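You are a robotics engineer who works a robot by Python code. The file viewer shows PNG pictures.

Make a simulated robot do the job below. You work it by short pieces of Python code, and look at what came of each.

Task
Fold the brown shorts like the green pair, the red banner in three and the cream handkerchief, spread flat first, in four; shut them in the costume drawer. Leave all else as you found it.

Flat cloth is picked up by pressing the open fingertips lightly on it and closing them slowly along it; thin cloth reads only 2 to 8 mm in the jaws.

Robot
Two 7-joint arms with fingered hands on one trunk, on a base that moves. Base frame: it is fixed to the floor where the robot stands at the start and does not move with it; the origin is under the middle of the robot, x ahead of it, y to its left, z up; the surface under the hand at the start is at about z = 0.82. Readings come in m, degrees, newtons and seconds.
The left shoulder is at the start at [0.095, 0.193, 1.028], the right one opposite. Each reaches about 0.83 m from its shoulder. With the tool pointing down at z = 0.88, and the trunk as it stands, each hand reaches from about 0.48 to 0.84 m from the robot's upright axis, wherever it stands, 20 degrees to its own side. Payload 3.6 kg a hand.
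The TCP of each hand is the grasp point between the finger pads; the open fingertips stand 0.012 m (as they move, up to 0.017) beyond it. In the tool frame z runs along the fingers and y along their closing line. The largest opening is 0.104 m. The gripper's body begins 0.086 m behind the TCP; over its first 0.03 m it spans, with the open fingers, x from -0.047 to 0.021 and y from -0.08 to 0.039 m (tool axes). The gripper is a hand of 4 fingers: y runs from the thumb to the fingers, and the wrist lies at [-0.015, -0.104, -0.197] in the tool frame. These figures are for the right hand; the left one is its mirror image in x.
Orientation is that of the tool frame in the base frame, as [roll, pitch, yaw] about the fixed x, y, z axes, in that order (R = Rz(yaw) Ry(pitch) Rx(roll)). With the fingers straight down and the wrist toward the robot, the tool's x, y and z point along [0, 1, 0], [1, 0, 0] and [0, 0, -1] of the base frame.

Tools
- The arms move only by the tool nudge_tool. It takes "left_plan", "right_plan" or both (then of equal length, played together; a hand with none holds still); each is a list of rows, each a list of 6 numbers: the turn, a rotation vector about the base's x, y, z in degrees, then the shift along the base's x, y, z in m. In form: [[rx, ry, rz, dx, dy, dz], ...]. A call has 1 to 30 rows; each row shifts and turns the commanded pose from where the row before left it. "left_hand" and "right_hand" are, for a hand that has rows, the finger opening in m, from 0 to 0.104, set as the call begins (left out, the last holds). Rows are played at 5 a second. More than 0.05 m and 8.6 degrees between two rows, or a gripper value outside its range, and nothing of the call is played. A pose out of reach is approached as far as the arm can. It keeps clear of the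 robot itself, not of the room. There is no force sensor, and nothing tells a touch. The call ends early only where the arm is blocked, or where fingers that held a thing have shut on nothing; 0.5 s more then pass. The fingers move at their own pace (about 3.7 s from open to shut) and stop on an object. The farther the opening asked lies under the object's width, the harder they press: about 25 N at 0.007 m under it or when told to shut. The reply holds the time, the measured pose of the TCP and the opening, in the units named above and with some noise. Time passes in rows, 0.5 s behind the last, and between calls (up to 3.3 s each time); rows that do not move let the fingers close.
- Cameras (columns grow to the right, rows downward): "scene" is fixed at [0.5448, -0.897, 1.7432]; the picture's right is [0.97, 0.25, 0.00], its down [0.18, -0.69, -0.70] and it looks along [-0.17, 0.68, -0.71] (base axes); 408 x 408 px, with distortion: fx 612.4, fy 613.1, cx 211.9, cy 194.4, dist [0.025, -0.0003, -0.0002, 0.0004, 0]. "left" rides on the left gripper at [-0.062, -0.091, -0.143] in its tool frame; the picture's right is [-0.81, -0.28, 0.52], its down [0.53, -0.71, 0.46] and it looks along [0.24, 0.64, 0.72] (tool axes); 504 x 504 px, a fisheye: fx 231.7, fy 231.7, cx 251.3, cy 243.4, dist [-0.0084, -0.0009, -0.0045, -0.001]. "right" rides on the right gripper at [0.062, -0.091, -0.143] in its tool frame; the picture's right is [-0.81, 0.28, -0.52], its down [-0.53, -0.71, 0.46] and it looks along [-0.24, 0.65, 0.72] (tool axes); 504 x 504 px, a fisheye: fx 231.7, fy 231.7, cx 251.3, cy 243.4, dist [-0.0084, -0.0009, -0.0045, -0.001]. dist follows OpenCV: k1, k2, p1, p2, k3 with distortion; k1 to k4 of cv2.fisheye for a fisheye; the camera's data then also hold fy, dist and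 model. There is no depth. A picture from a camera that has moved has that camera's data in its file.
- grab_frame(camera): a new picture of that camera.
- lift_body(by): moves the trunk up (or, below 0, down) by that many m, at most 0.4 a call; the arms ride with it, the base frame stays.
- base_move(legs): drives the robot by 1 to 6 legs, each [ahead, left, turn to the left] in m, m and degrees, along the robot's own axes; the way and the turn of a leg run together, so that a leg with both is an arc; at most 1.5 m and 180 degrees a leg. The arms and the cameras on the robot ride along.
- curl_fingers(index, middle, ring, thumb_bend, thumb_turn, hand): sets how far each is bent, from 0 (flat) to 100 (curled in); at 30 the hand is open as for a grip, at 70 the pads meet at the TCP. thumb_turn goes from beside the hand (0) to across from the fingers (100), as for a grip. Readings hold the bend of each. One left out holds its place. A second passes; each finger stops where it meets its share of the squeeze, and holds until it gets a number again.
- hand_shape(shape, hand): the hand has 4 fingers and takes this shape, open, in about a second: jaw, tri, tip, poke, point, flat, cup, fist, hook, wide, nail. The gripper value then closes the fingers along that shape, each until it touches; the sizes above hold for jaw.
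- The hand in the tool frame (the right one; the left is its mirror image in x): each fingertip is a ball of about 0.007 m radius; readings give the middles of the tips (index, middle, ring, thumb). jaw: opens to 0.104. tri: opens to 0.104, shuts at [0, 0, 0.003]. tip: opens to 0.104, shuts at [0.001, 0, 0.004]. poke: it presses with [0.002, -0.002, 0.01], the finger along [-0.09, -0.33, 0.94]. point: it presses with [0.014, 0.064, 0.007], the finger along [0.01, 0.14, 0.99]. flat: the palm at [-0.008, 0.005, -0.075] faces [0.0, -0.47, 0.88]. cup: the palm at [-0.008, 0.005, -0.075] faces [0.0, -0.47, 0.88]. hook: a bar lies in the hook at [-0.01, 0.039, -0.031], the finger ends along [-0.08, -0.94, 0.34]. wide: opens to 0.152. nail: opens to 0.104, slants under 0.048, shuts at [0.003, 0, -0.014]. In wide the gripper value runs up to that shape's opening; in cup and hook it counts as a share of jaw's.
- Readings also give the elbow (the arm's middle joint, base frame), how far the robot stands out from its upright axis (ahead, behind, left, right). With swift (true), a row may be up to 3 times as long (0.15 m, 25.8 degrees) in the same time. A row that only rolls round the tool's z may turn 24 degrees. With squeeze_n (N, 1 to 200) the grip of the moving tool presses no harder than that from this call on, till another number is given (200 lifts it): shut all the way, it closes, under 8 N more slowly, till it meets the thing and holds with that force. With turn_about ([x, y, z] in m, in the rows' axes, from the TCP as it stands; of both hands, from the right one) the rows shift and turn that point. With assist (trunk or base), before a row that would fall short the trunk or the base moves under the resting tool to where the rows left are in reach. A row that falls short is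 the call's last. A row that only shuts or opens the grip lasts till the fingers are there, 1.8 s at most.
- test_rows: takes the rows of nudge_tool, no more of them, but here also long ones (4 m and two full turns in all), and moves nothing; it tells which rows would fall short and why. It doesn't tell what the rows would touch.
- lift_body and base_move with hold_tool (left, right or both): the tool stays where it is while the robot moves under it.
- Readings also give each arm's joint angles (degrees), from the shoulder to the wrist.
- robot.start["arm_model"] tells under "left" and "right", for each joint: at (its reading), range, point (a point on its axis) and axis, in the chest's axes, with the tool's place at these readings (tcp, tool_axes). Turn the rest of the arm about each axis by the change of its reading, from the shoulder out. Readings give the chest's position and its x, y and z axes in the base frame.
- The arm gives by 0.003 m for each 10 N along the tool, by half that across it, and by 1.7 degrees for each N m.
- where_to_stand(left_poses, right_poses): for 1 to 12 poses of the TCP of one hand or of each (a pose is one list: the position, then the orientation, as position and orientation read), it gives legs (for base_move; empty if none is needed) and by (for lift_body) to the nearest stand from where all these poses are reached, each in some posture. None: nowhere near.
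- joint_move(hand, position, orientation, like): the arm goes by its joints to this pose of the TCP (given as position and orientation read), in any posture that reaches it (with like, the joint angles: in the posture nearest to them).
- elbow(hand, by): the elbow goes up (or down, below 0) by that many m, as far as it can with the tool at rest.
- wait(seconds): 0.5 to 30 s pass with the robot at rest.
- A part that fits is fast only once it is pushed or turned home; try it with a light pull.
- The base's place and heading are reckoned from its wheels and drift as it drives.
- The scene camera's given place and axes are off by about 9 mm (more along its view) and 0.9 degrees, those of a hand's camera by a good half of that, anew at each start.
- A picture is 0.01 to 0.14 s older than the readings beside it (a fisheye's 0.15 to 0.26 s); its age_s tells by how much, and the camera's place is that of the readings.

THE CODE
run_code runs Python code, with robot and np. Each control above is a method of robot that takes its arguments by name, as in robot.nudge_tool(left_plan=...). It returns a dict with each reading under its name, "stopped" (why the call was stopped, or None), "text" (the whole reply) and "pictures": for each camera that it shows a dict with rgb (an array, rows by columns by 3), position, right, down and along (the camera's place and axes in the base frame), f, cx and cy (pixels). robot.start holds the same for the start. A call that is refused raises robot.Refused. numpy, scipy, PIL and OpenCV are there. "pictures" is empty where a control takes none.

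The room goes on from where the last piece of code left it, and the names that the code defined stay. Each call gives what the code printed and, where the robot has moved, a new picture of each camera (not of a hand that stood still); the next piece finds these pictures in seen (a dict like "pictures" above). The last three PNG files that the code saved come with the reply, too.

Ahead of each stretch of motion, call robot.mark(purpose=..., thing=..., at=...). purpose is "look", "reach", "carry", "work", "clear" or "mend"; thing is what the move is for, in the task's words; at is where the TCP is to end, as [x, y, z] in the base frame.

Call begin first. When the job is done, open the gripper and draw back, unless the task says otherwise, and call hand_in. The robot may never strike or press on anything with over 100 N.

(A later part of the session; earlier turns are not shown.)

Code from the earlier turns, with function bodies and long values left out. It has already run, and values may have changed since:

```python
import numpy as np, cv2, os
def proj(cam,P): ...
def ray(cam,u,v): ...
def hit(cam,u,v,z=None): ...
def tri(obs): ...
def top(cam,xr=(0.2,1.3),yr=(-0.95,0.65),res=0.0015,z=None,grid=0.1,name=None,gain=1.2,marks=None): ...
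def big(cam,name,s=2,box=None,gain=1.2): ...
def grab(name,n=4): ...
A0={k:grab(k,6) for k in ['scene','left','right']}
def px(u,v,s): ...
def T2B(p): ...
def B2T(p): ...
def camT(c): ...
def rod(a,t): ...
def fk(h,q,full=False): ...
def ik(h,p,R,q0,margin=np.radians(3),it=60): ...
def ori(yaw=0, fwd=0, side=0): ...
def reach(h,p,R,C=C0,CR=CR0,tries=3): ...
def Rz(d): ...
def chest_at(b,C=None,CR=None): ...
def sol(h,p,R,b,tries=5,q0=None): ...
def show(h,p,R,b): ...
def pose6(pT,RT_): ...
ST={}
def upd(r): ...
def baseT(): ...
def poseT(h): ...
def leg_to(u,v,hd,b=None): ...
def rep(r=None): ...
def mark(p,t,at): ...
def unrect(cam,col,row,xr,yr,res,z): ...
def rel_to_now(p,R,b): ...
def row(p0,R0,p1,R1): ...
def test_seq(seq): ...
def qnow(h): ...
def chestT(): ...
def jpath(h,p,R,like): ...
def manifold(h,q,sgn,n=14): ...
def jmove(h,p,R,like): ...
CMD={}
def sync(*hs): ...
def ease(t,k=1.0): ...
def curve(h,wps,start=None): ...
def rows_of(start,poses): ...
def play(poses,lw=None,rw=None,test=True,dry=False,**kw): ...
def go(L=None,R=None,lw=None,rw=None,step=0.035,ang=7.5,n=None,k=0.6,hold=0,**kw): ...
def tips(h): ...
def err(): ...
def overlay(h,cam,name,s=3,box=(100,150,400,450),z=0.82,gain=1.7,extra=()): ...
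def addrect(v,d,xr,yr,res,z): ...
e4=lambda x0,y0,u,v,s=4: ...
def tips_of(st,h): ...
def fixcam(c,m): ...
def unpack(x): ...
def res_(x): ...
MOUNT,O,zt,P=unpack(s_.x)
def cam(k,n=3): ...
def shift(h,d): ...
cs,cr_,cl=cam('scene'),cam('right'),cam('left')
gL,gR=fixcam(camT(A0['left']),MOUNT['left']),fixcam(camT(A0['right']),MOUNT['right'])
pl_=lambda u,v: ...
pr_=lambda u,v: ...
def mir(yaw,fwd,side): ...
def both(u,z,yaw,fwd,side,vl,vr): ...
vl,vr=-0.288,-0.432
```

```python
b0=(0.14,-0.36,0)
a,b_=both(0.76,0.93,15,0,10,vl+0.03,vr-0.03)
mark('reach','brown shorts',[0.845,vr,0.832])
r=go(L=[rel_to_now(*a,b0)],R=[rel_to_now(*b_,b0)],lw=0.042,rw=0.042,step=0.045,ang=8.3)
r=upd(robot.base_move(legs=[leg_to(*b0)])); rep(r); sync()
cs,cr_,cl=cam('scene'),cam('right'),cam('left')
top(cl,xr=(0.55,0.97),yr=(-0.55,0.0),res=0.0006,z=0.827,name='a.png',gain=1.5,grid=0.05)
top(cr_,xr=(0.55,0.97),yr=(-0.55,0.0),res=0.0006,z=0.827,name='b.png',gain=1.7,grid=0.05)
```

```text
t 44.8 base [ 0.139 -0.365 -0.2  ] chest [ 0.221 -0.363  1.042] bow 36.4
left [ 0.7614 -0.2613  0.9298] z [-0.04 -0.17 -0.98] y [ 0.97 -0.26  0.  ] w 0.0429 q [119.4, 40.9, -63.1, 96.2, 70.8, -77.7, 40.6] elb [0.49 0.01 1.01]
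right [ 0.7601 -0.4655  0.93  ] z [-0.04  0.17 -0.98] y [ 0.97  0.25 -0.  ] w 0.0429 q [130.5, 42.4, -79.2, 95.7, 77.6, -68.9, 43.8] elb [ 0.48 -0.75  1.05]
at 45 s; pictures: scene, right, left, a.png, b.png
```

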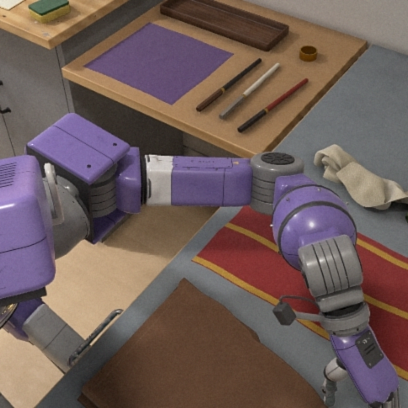

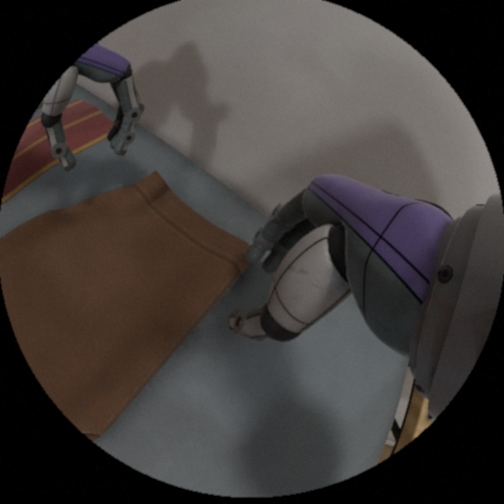

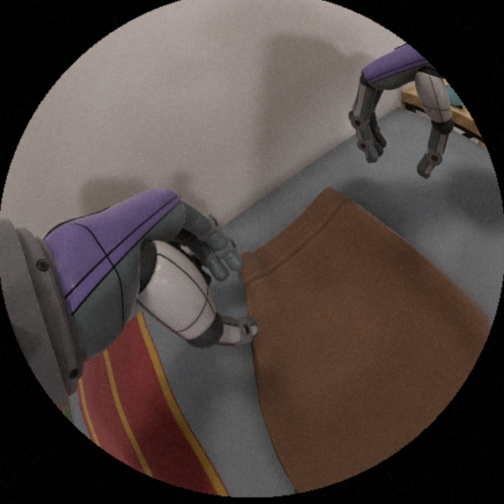

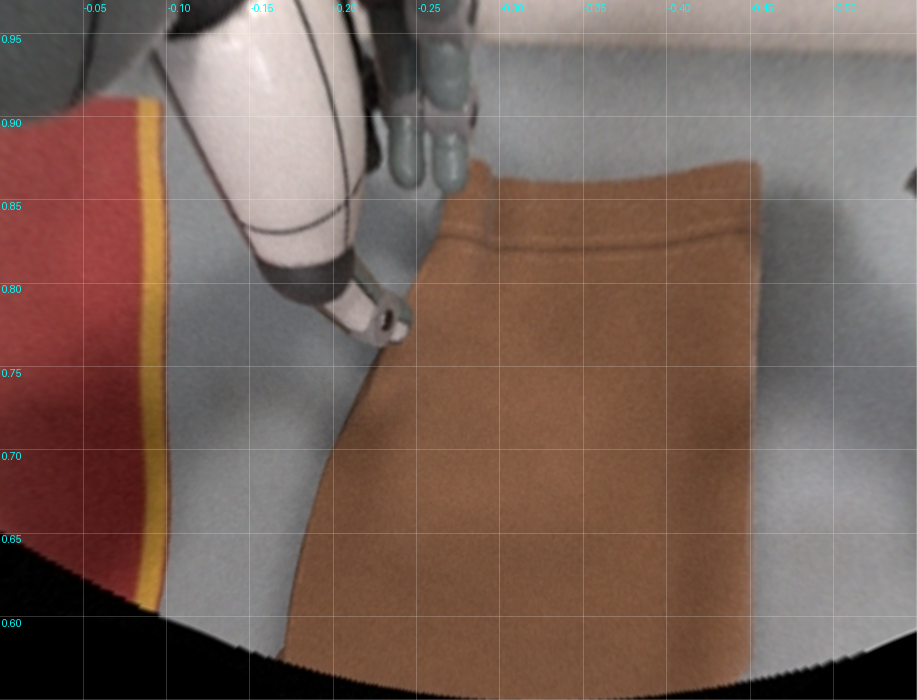

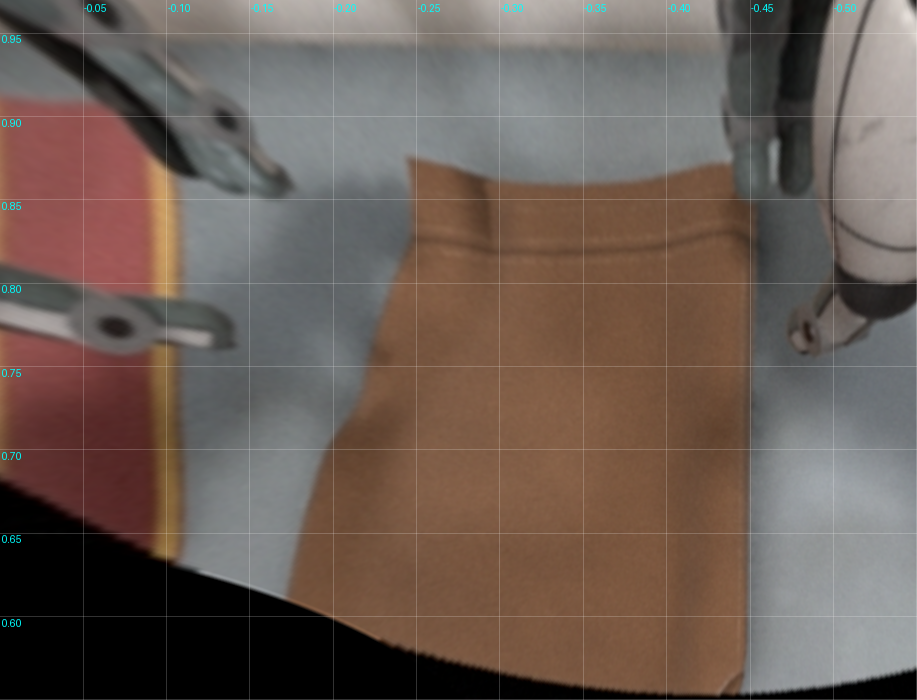

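```python
print(ST['right_fingertips'],ST['left_fingertips'])
def tipmodel(h,w):
    s=1 if h=='right' else -1; a=w/2
    return np.array([[0.006*s,a+0.0075,0.0043],[-0.011*s,a+0.0072,0.0042],[-0.0272*s,a+0.008,0.0],[0,-a-0.008,0.003]])
def plow_pose(h,w,yaw,side,zf,zt,anchor,which):
    # pose with the lowest finger's ball bottom at zf, the thumb's at zt; 'which' (0 index, 3 thumb) at xy = anchor
    T_=tipmodel(h,w); best=None
    for f in np.arange(-40,40,0.25):
        R=ori(yaw,f,side); Q=T_@R.T; d=(Q[3,2]-Q[:3,2].min())-(zt-zf)
        if best is None or abs(d)<best[0]: best=(abs(d),R,Q,f)
    _,R,Q,f=best
    return np.array([anchor[0]-Q[which,0],anchor[1]-Q[which,1],zt+0.007-Q[3,2]]),R,f
GL=plow_pose('left',0.043,-15,-10,0.8165,0.825,(0.811,-0.285),3); GR=plow_pose('right',0.043,15,10,0.8165,0.825,(0.811,-0.429),3)
print(GL[0],GL[2],GR[0],GR[2])
r=go(L=[(GL[0]+[-0.015,0.003,0.05],GL[1]),(GL[0]+[0,0,0.018],GL[1]),GL[:2]],R=[(GR[0]+[-0.015,-0.003,0.05],GR[1]),(GR[0]+[0,0,0.018],GR[1]),GR[:2]],step=0.03,k=1.0); err(); print(np.round(tips('left'),3),np.round(tips('right'),3))
big(cam('left'),'a.png',s=4,box=(130,180,380,430),gain=1.8); big(cam('right'),'b.png',s=4,box=(110,160,360,410),gain=1.8)
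```

```text
[[0.0064, 0.0276, 0.0034], [-0.0111, 0.028, 0.0034], [-0.0283, 0.0292, 0.0004], [-0.0001, -0.0287, 0.0027]] [[-0.0062, 0.0279, 0.004], [0.0108, 0.0274, 0.0038], [0.0283, 0.0282, -0.0005], [0.0008, -0.0286, 0.0027]]
[ 0.83977123 -0.29216991  0.83224273] -5.25 [ 0.83977123 -0.42183009  0.83224273] -5.25
left err [ 0.7 -0.8  3.6] rot [ 0.  -0.6 -0.1] w 0.0434 bend [54.0, 55.0, 54.0, 53.0, 100.0] tipz [0.8237 0.8218 0.8222 0.8283]
right err [0.3 0.3 3.5] rot [ 0.  -0.3  0.1] w 0.043 bend [54.0, 55.0, 54.0, 53.0, 100.0] tipz [0.8241 0.8219 0.8217 0.8285]
[[ 0.865 -0.307  0.831]
 [ 0.868 -0.29   0.829]
 [ 0.875 -0.273  0.829]
 [ 0.813 -0.285  0.835]] [[ 0.865 -0.408  0.831]
 [ 0.868 -0.425  0.829]
 [ 0.874 -0.441  0.829]
 [ 0.812 -0.429  0.835]]
at 47 s; pictures: scene, right, left, a.png, b.png
```

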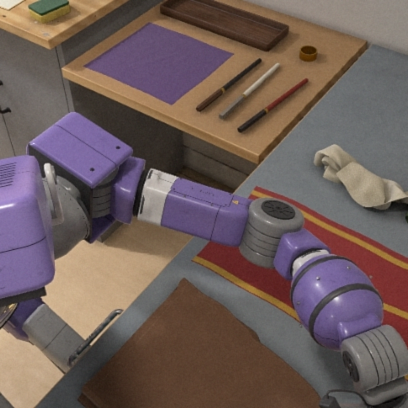

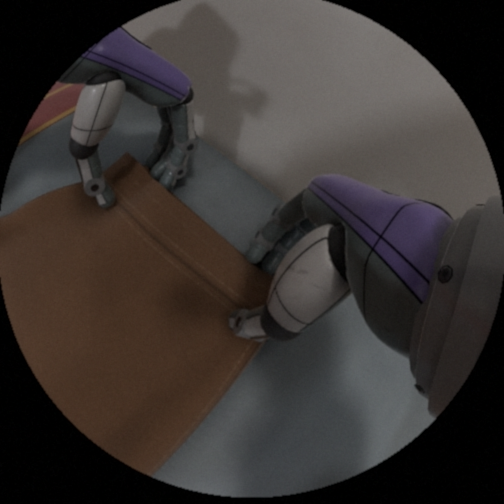

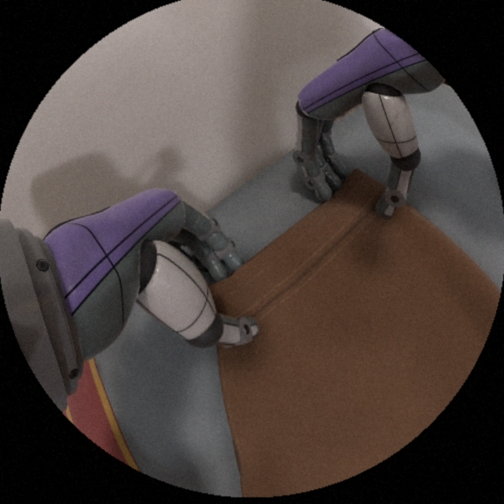

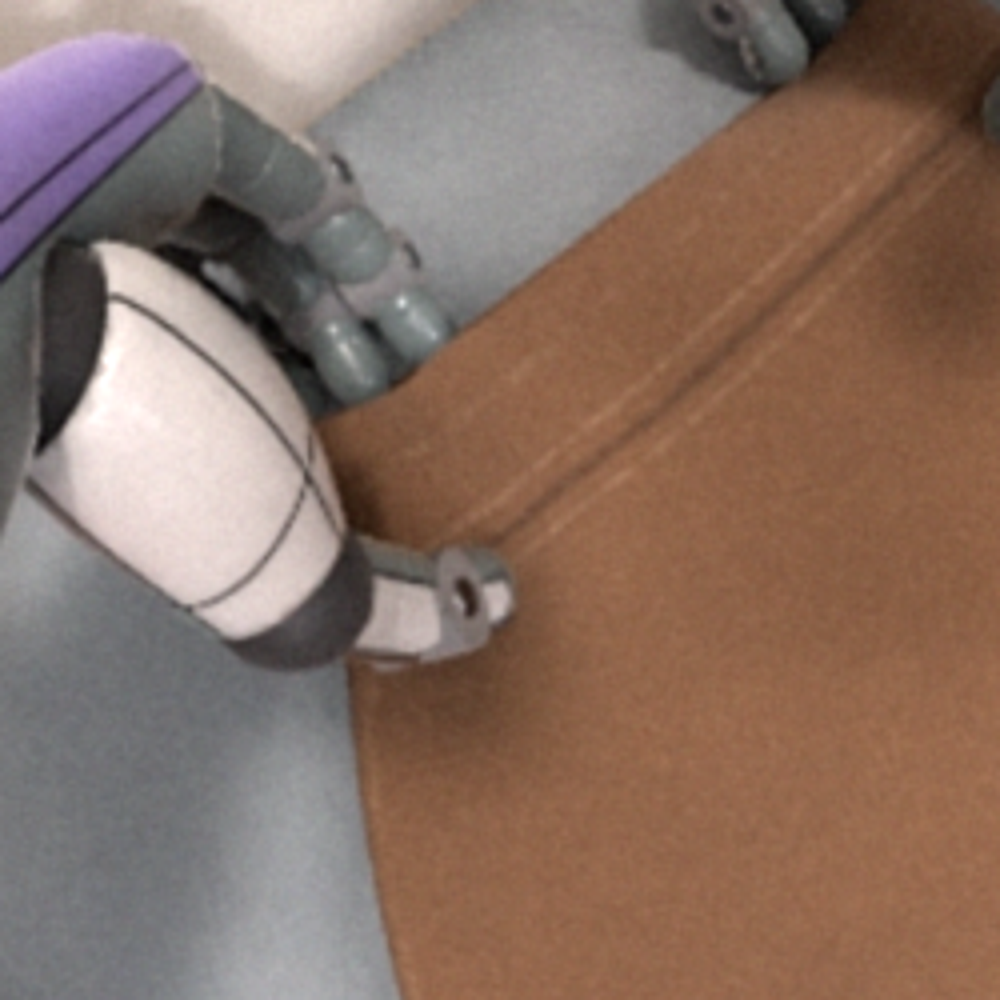

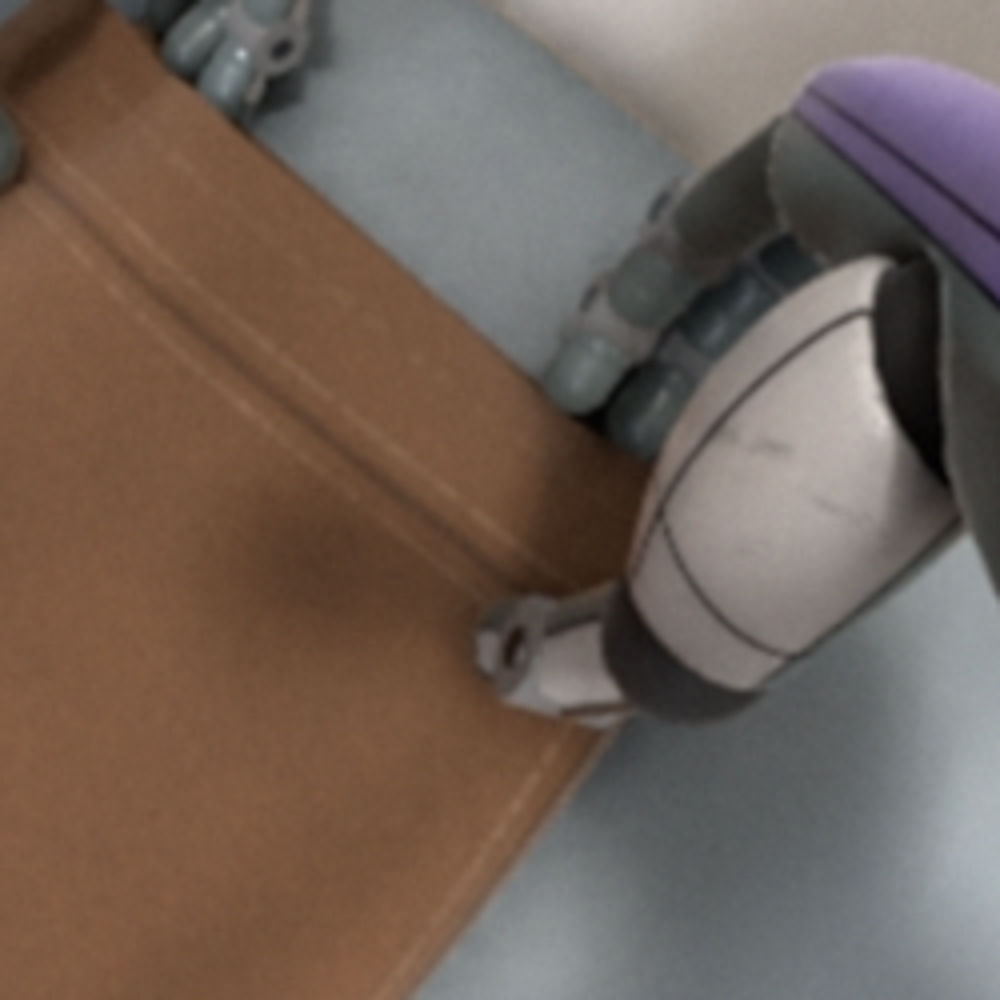

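```python
def close_rows(h,w0,yaw,side,zf,zt,anchor,which,hold=3,lead=0,wend=0.003):
    ws=[w0]*lead+list(np.arange(w0-0.0056,wend,-0.0056))+[wend]*(hold+1)
    return [plow_pose(h,w,yaw,side,zf,zt,anchor,which)[:2] for w in ws]
mark('work','brown shorts',[0.82,vr,0.832])
Ls=close_rows('left',0.043,-15,-10,0.8195,0.822,(0.812,-0.285),3); Rs=close_rows('right',0.043,15,10,0.8195,0.822,(0.812,-0.429),3)
r=play({'left':Ls,'right':Rs},lw=0.0,rw=0.0); err(); print(np.round(tips('left'),3),np.round(tips('right'),3))
big(cam('left'),'a.png',s=3,box=(130,130,450,430),gain=1.8); big(cam('right'),'b.png',s=3,box=(50,110,370,410),gain=1.8)
```

```text
left err [ 0.7 -1.5  4.3] rot [-0.4 -0.4 -0.2] w 0.0 bend [69.0, 70.0, 72.0, 69.0, 100.0] tipz [0.8255 0.823  0.8248 0.8263]
right err [-0.1  1.6  4.8] rot [0.3 0.1 0.3] w 0.0 bend [70.0, 70.0, 71.0, 68.0, 100.0] tipz [0.8273 0.8247 0.825  0.8278]
[[ 0.826 -0.297  0.833]
 [ 0.83  -0.283  0.83 ]
 [ 0.829 -0.262  0.832]
 [ 0.814 -0.288  0.833]] [[ 0.823 -0.419  0.834]
 [ 0.827 -0.436  0.832]
 [ 0.83  -0.451  0.832]
 [ 0.813 -0.427  0.835]]
at 50 s; pictures: scene, right, left, a.png, b.png
```

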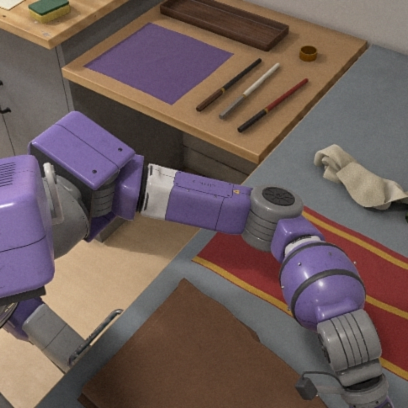

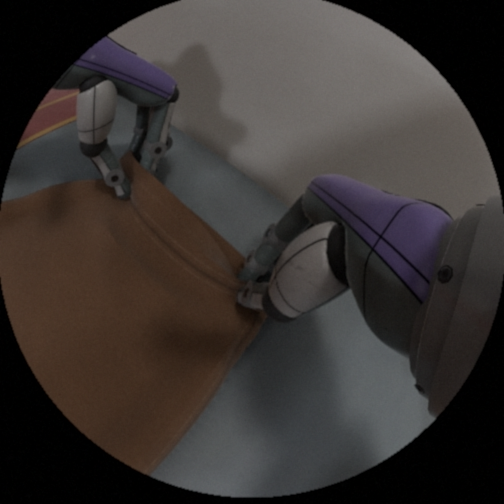

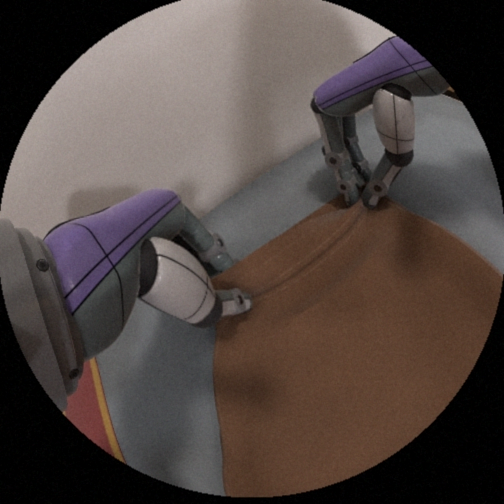

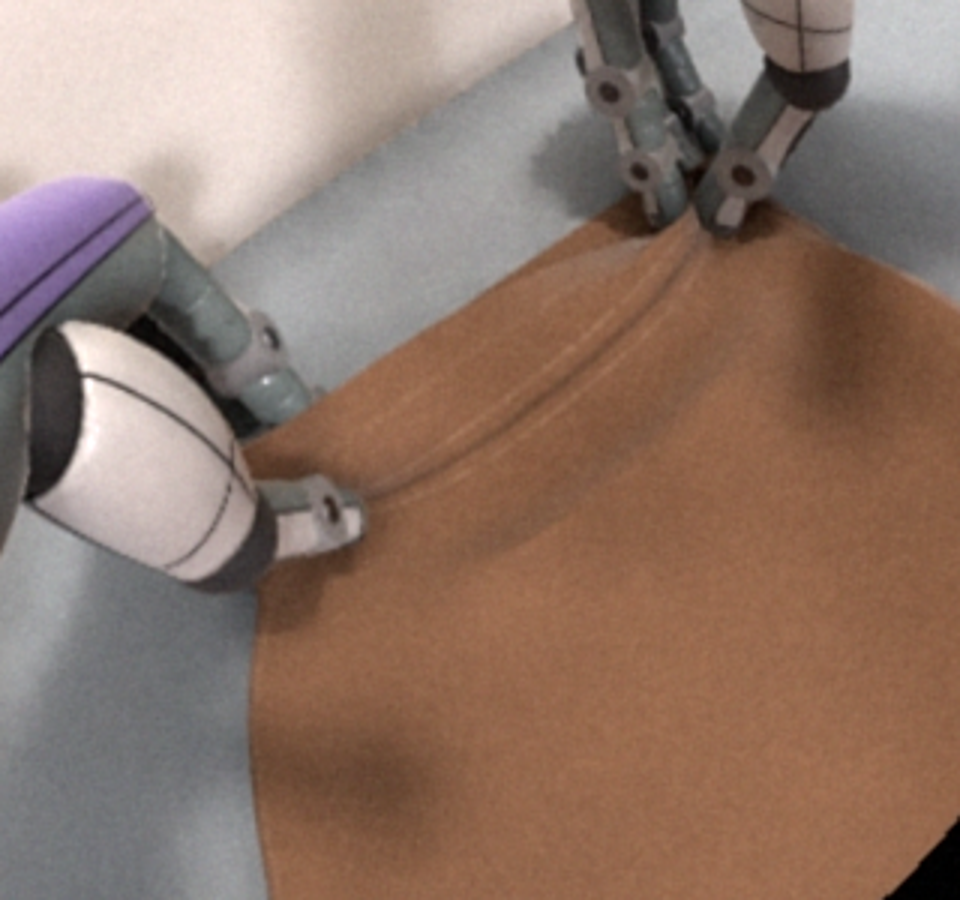

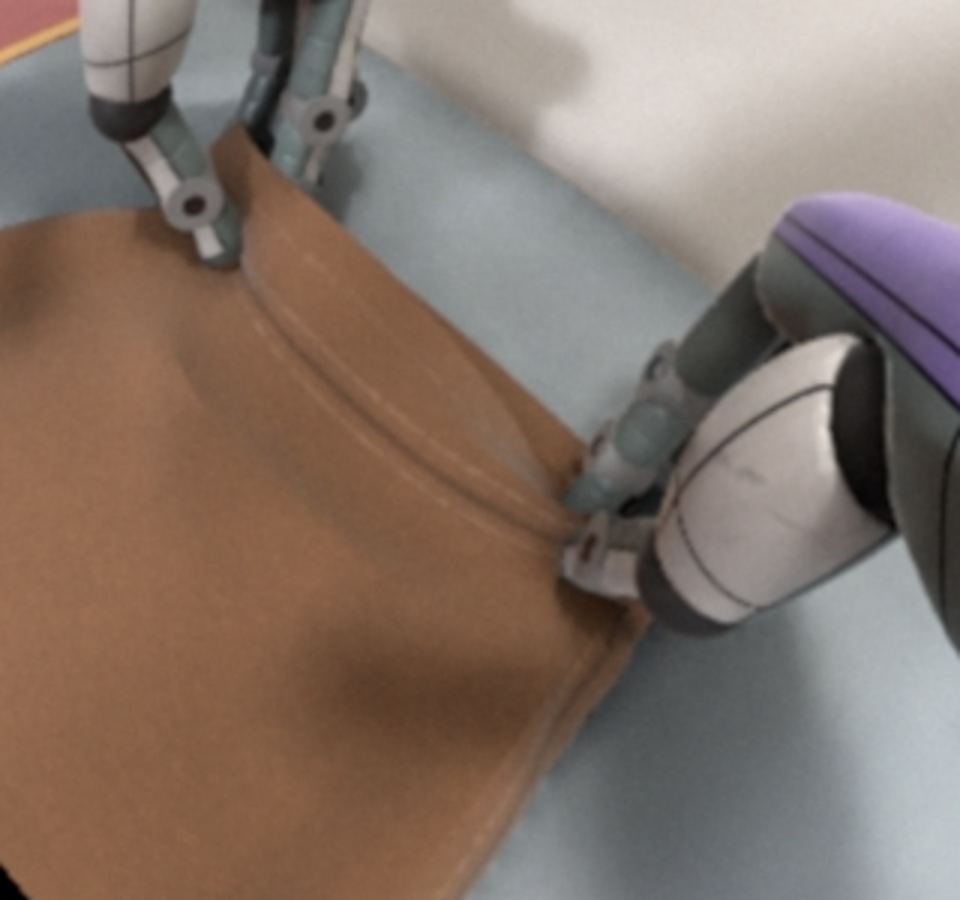

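```python
vl,vr=CMD['left'][0][1],CMD['right'][0][1]; print(vl,vr)
W=[both(0.812,0.865,15,0,10,vl,vr),both(0.79,0.915,15,10,10,vl,vr),both(0.76,0.955,15,20,10,vl,vr)]
mark('work','brown shorts',W[-1][1][0])
r=go(L=[w[0] for w in W],R=[w[1] for w in W],step=0.025); err()
```

```text
-0.28693108874177364 -0.4270689112582263
left err [ 0.1 -0.2  0.2] rot [-0.1  0.2  0.1] w 0.0 bend [69.0, 70.0, 72.0, 69.0, 100.0] tipz [0.9463 0.9439 0.9437 0.9428]
right err [-0.4 -0.4  1. ] rot [ 0.2 -0.  -0.3] w 0.0 bend [69.0, 70.0, 72.0, 68.0, 100.0] tipz [0.9473 0.9446 0.9442 0.9442]
at 52 s; pictures: scene, right, left
```

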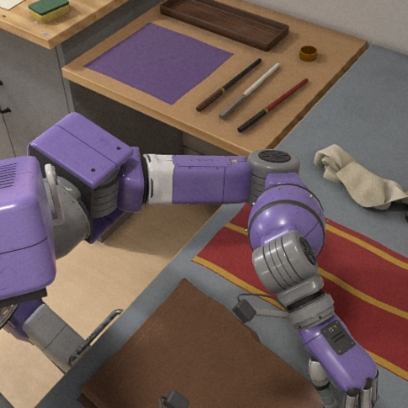

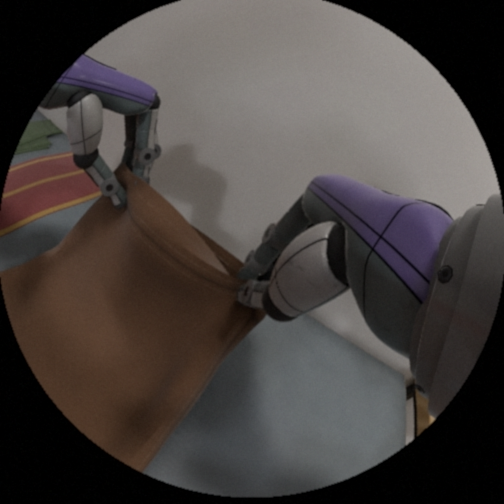

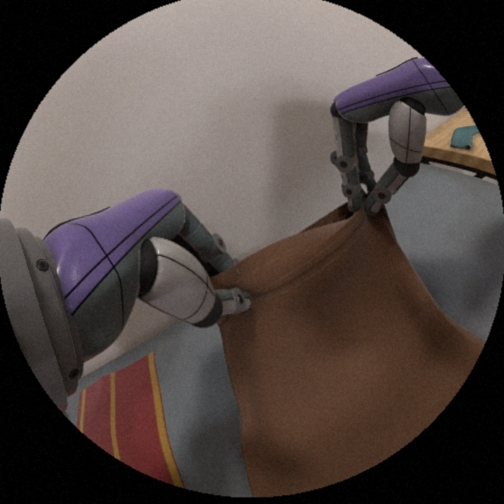

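```python
big(cam('left'),'a.png',s=3.2,box=(130,170,430,500),gain=1.8); big(cam('right'),'b.png',s=3.6,box=(0,130,300,400),gain=1.9)
```

```text
at 52 s; pictures: a.png, b.png
```

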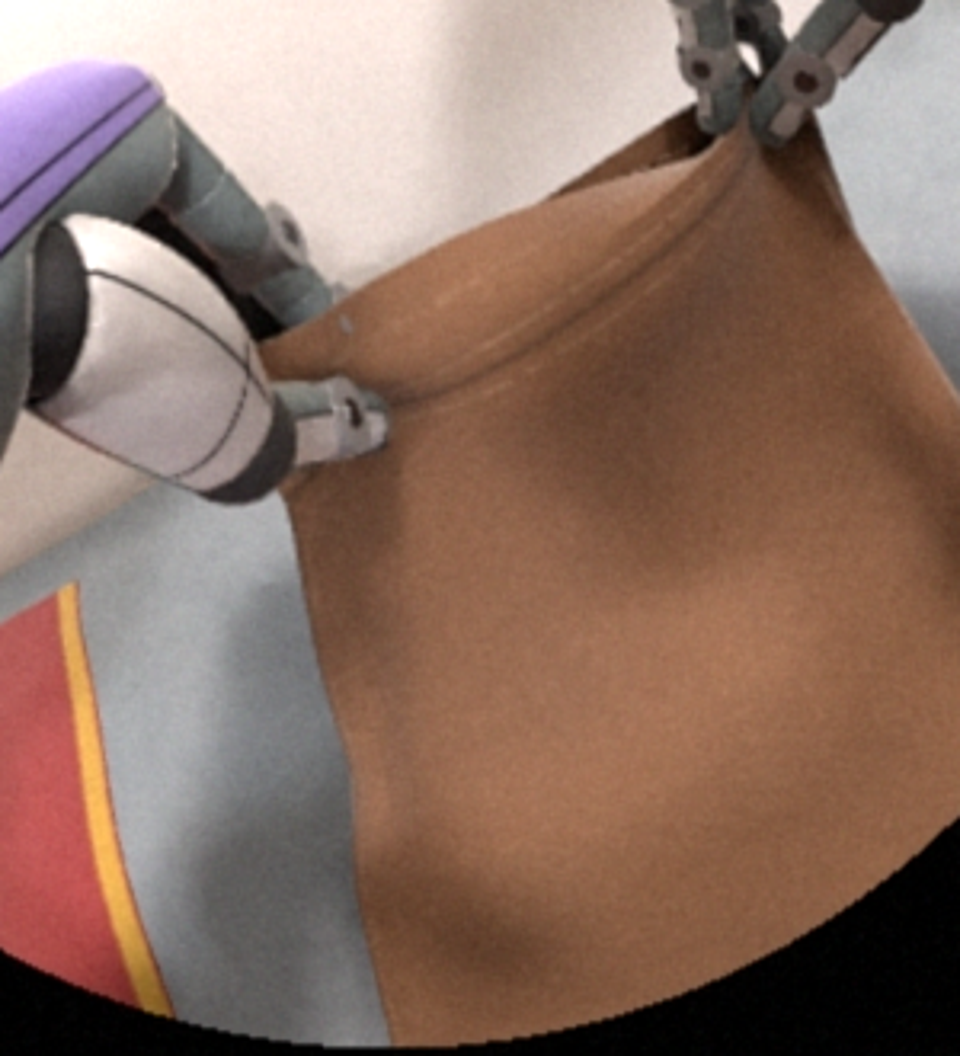

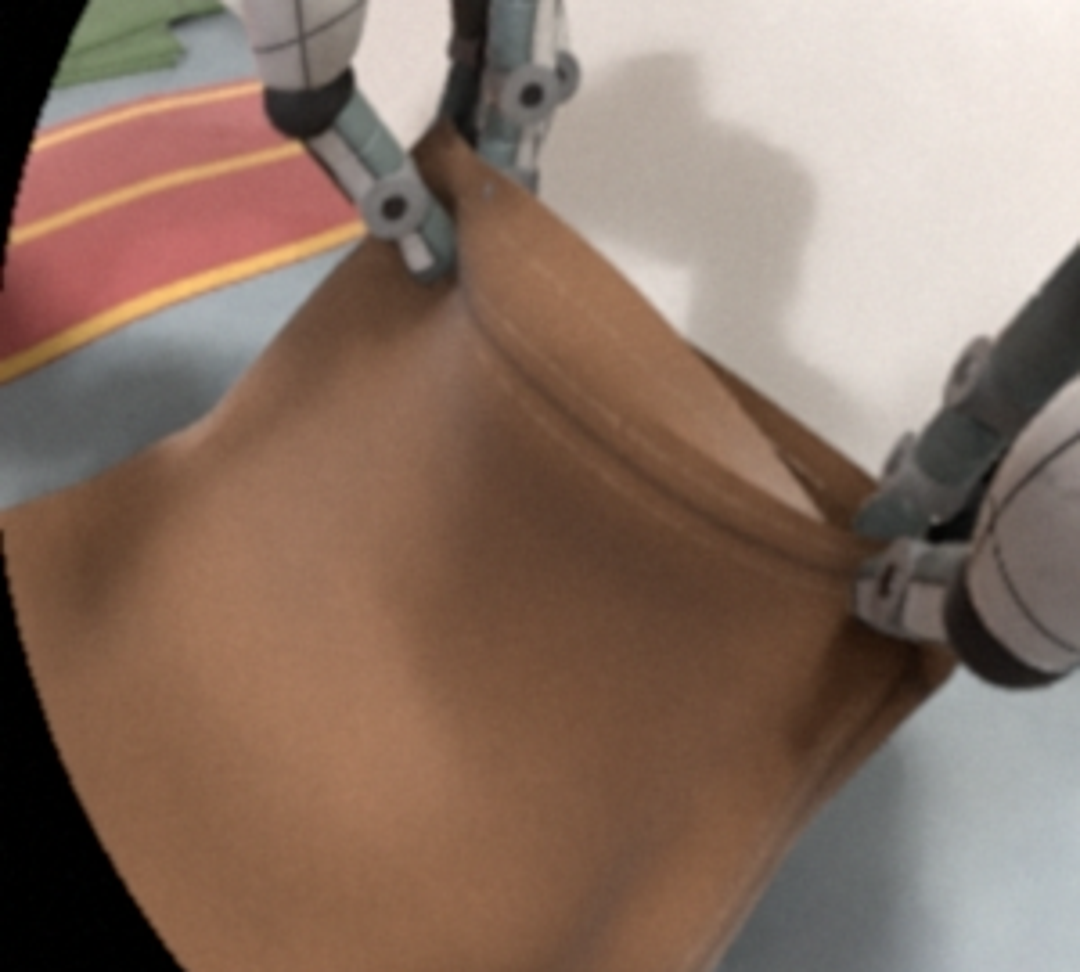

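```python
E=[[0.86,-0.262,0.825],[0.82,-0.258,0.825],[0.75,-0.218,0.825],[0.70,-0.198,0.825],[0.65,-0.182,0.825]]
overlay('left',cam('left'),'a.png',s=3,box=(130,200,400,500),z=None,extra=E)
```

```text
at 52 s; pictures: a.png
```

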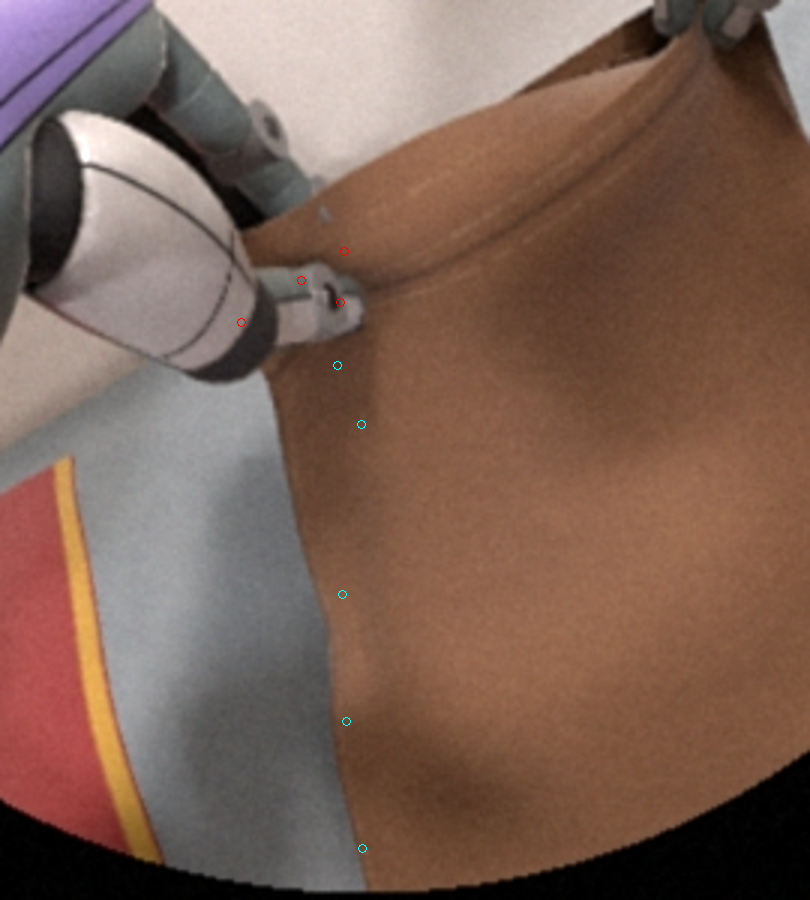

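```python
b=baseT()
mark('work','brown shorts',[0.44,vr,0.955])
r=upd(robot.base_move(legs=[leg_to(b[0]-0.315,b[1],b[2])])); rep(r); sync()
big(cam('scene'),'a.png',s=4,box=(30,240,330,408),gain=1.5)
```

```text
t 54.1 base [-0.171 -0.361 -0.5  ] chest [-0.093 -0.361  1.041] bow 36.4
left [ 0.4465 -0.2859  0.9555] z [ 0.28 -0.25 -0.93] y [ 0.91 -0.24  0.34] w 0.0 q [114.5, 45.7, -61.4, 112.3, 52.7, -66.5, 52.4] elb [0.16 0.03 0.99]
right [ 0.4462 -0.4258  0.9554] z [ 0.28  0.26 -0.92] y [0.91 0.24 0.34] w 0.0 q [127.4, 45.6, -77.9, 111.2, 54.7, -59.0, 60.3] elb [ 0.16 -0.76  1.04]
at 54 s; pictures: scene, right, left, a.png
```

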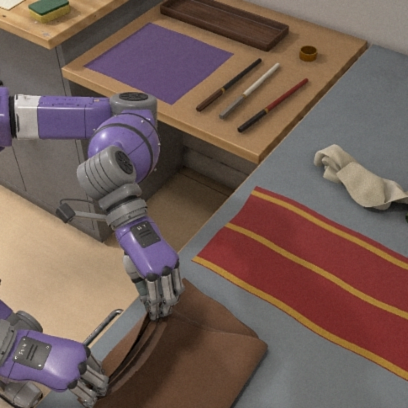

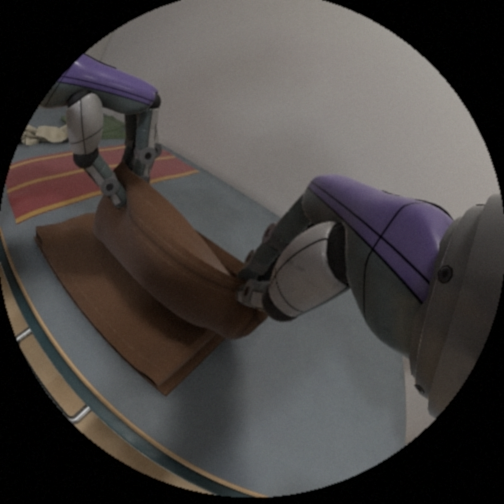

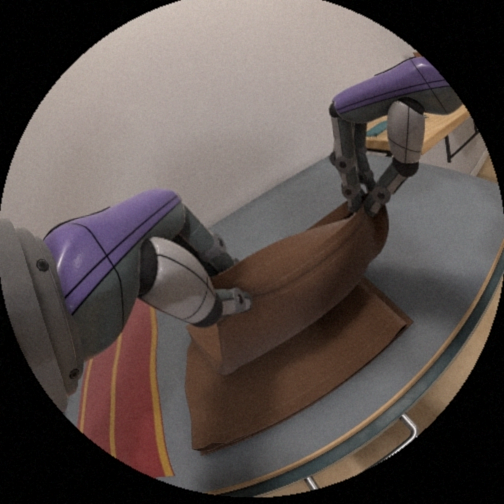

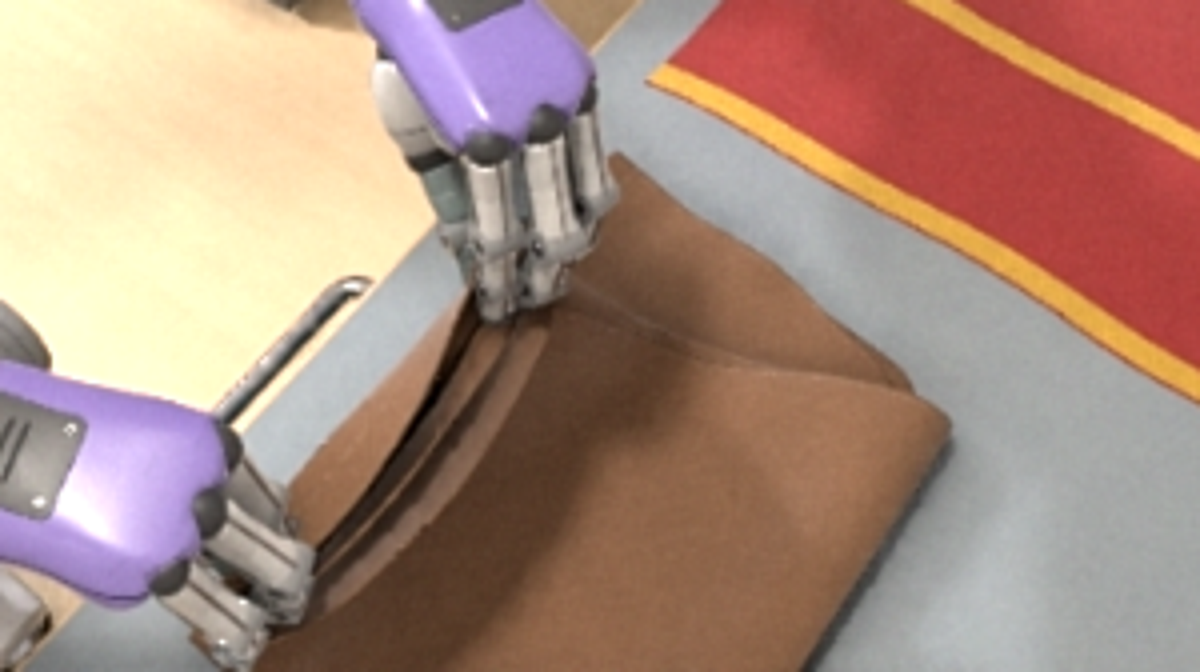

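```python
W=[both(0.415,0.915,15,32,10,vl,vr),both(0.395,0.88,15,42,10,vl,vr),both(0.383,0.856,15,48,10,vl,vr)]
mark('work','brown shorts',W[-1][1][0])
r=go(L=[w[0] for w in W],R=[w[1] for w in W],step=0.022); err()
cs=cam('scene'); top(cs,xr=(0.28,0.7),yr=(-0.5,-0.05),res=0.0006,z=0.835,name='a.png',gain=1.5,grid=0.05)
```

```text
left err [-1.4 -0.6 -0.1] rot [-0.  -0.   0.1] w 0.0 bend [68.0, 70.0, 72.0, 69.0, 100.0] tipz [0.8507 0.8493 0.8456 0.8422]
right err [-0.2 -0.3  0.2] rot [ 0.1 -0.   0. ] w 0.0 bend [69.0, 70.0, 72.0, 69.0, 100.0] tipz [0.8512 0.8493 0.8458 0.8415]
at 56 s; pictures: scene, right, left, a.png
```

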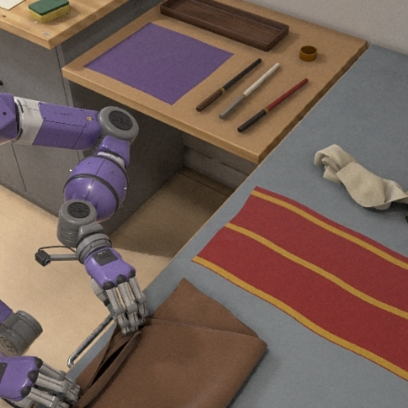

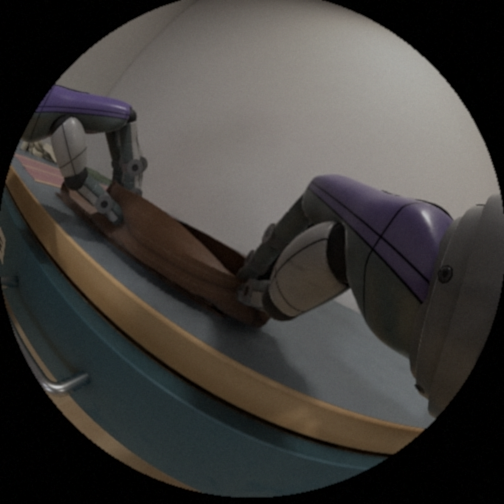

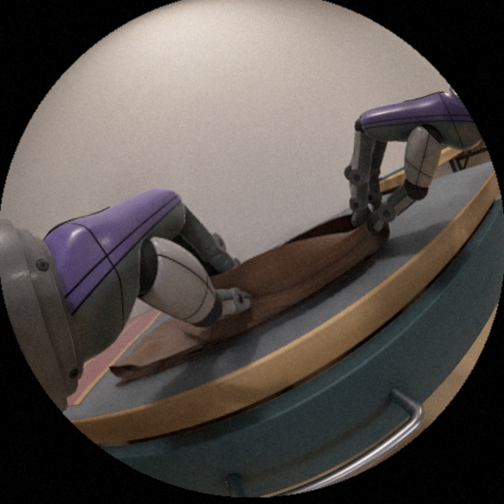

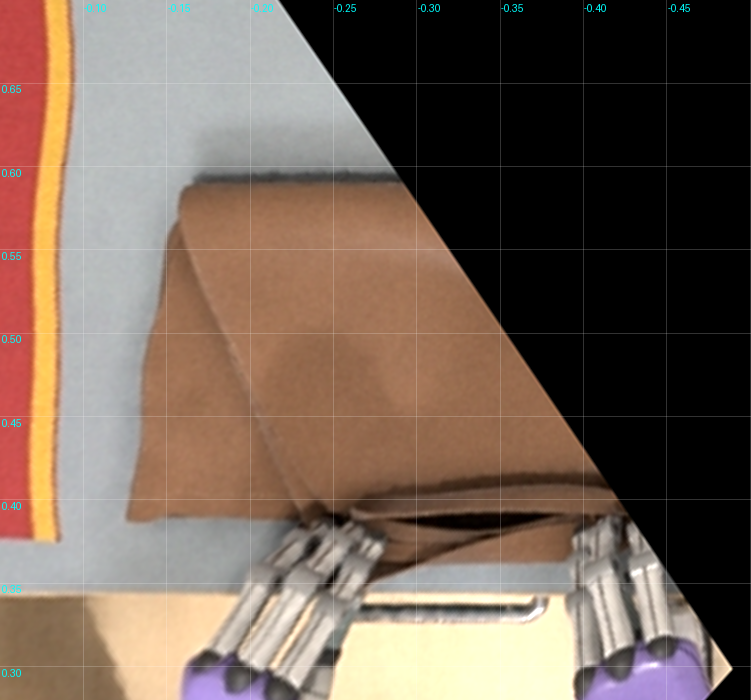

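```python
mark('clear','brown shorts',[0.315,vr,0.87])
Ls=[];Rs=[]
for u,z,f in [(0.383,0.856,47),(0.382,0.856,43),(0.380,0.855,37),(0.376,0.853,30),(0.368,0.851,23),(0.356,0.849,17),(0.342,0.848,13),(0.328,0.848,11),(0.316,0.853,10),(0.312,0.868,8),(0.312,0.885,6)]:
    a,b_=both(u,z,15,f,10,vl,vr); Ls.append(a); Rs.append(b_)
r=play({'left':Ls,'right':Rs},lw=0.025,rw=0.025); err()
cs=cam('scene'); top(cs,xr=(0.28,0.7),yr=(-0.5,-0.05),res=0.0006,z=0.835,name='a.png',gain=1.5,grid=0.05)
big(cam('left'),'b.png',s=3,box=(100,130,450,430),gain=1.8); big(cam('right'),'c.png',s=3,box=(20,110,370,410),gain=1.8)
```

```text
left err [-0.  -0.7 -0. ] rot [-0.1  0.1  0. ] w 0.0246 bend [61.0, 60.0, 60.0, 61.0, 100.0] tipz [0.8769 0.8743 0.8751 0.8728]
right err [ 0.7 -0.7 -0.7] rot [-0.1 -0.   0.2] w 0.0235 bend [60.0, 61.0, 60.0, 61.0, 100.0] tipz [0.8761 0.8735 0.874  0.8718]
at 59 s; pictures: scene, right, left, a.png, b.png, c.png
```

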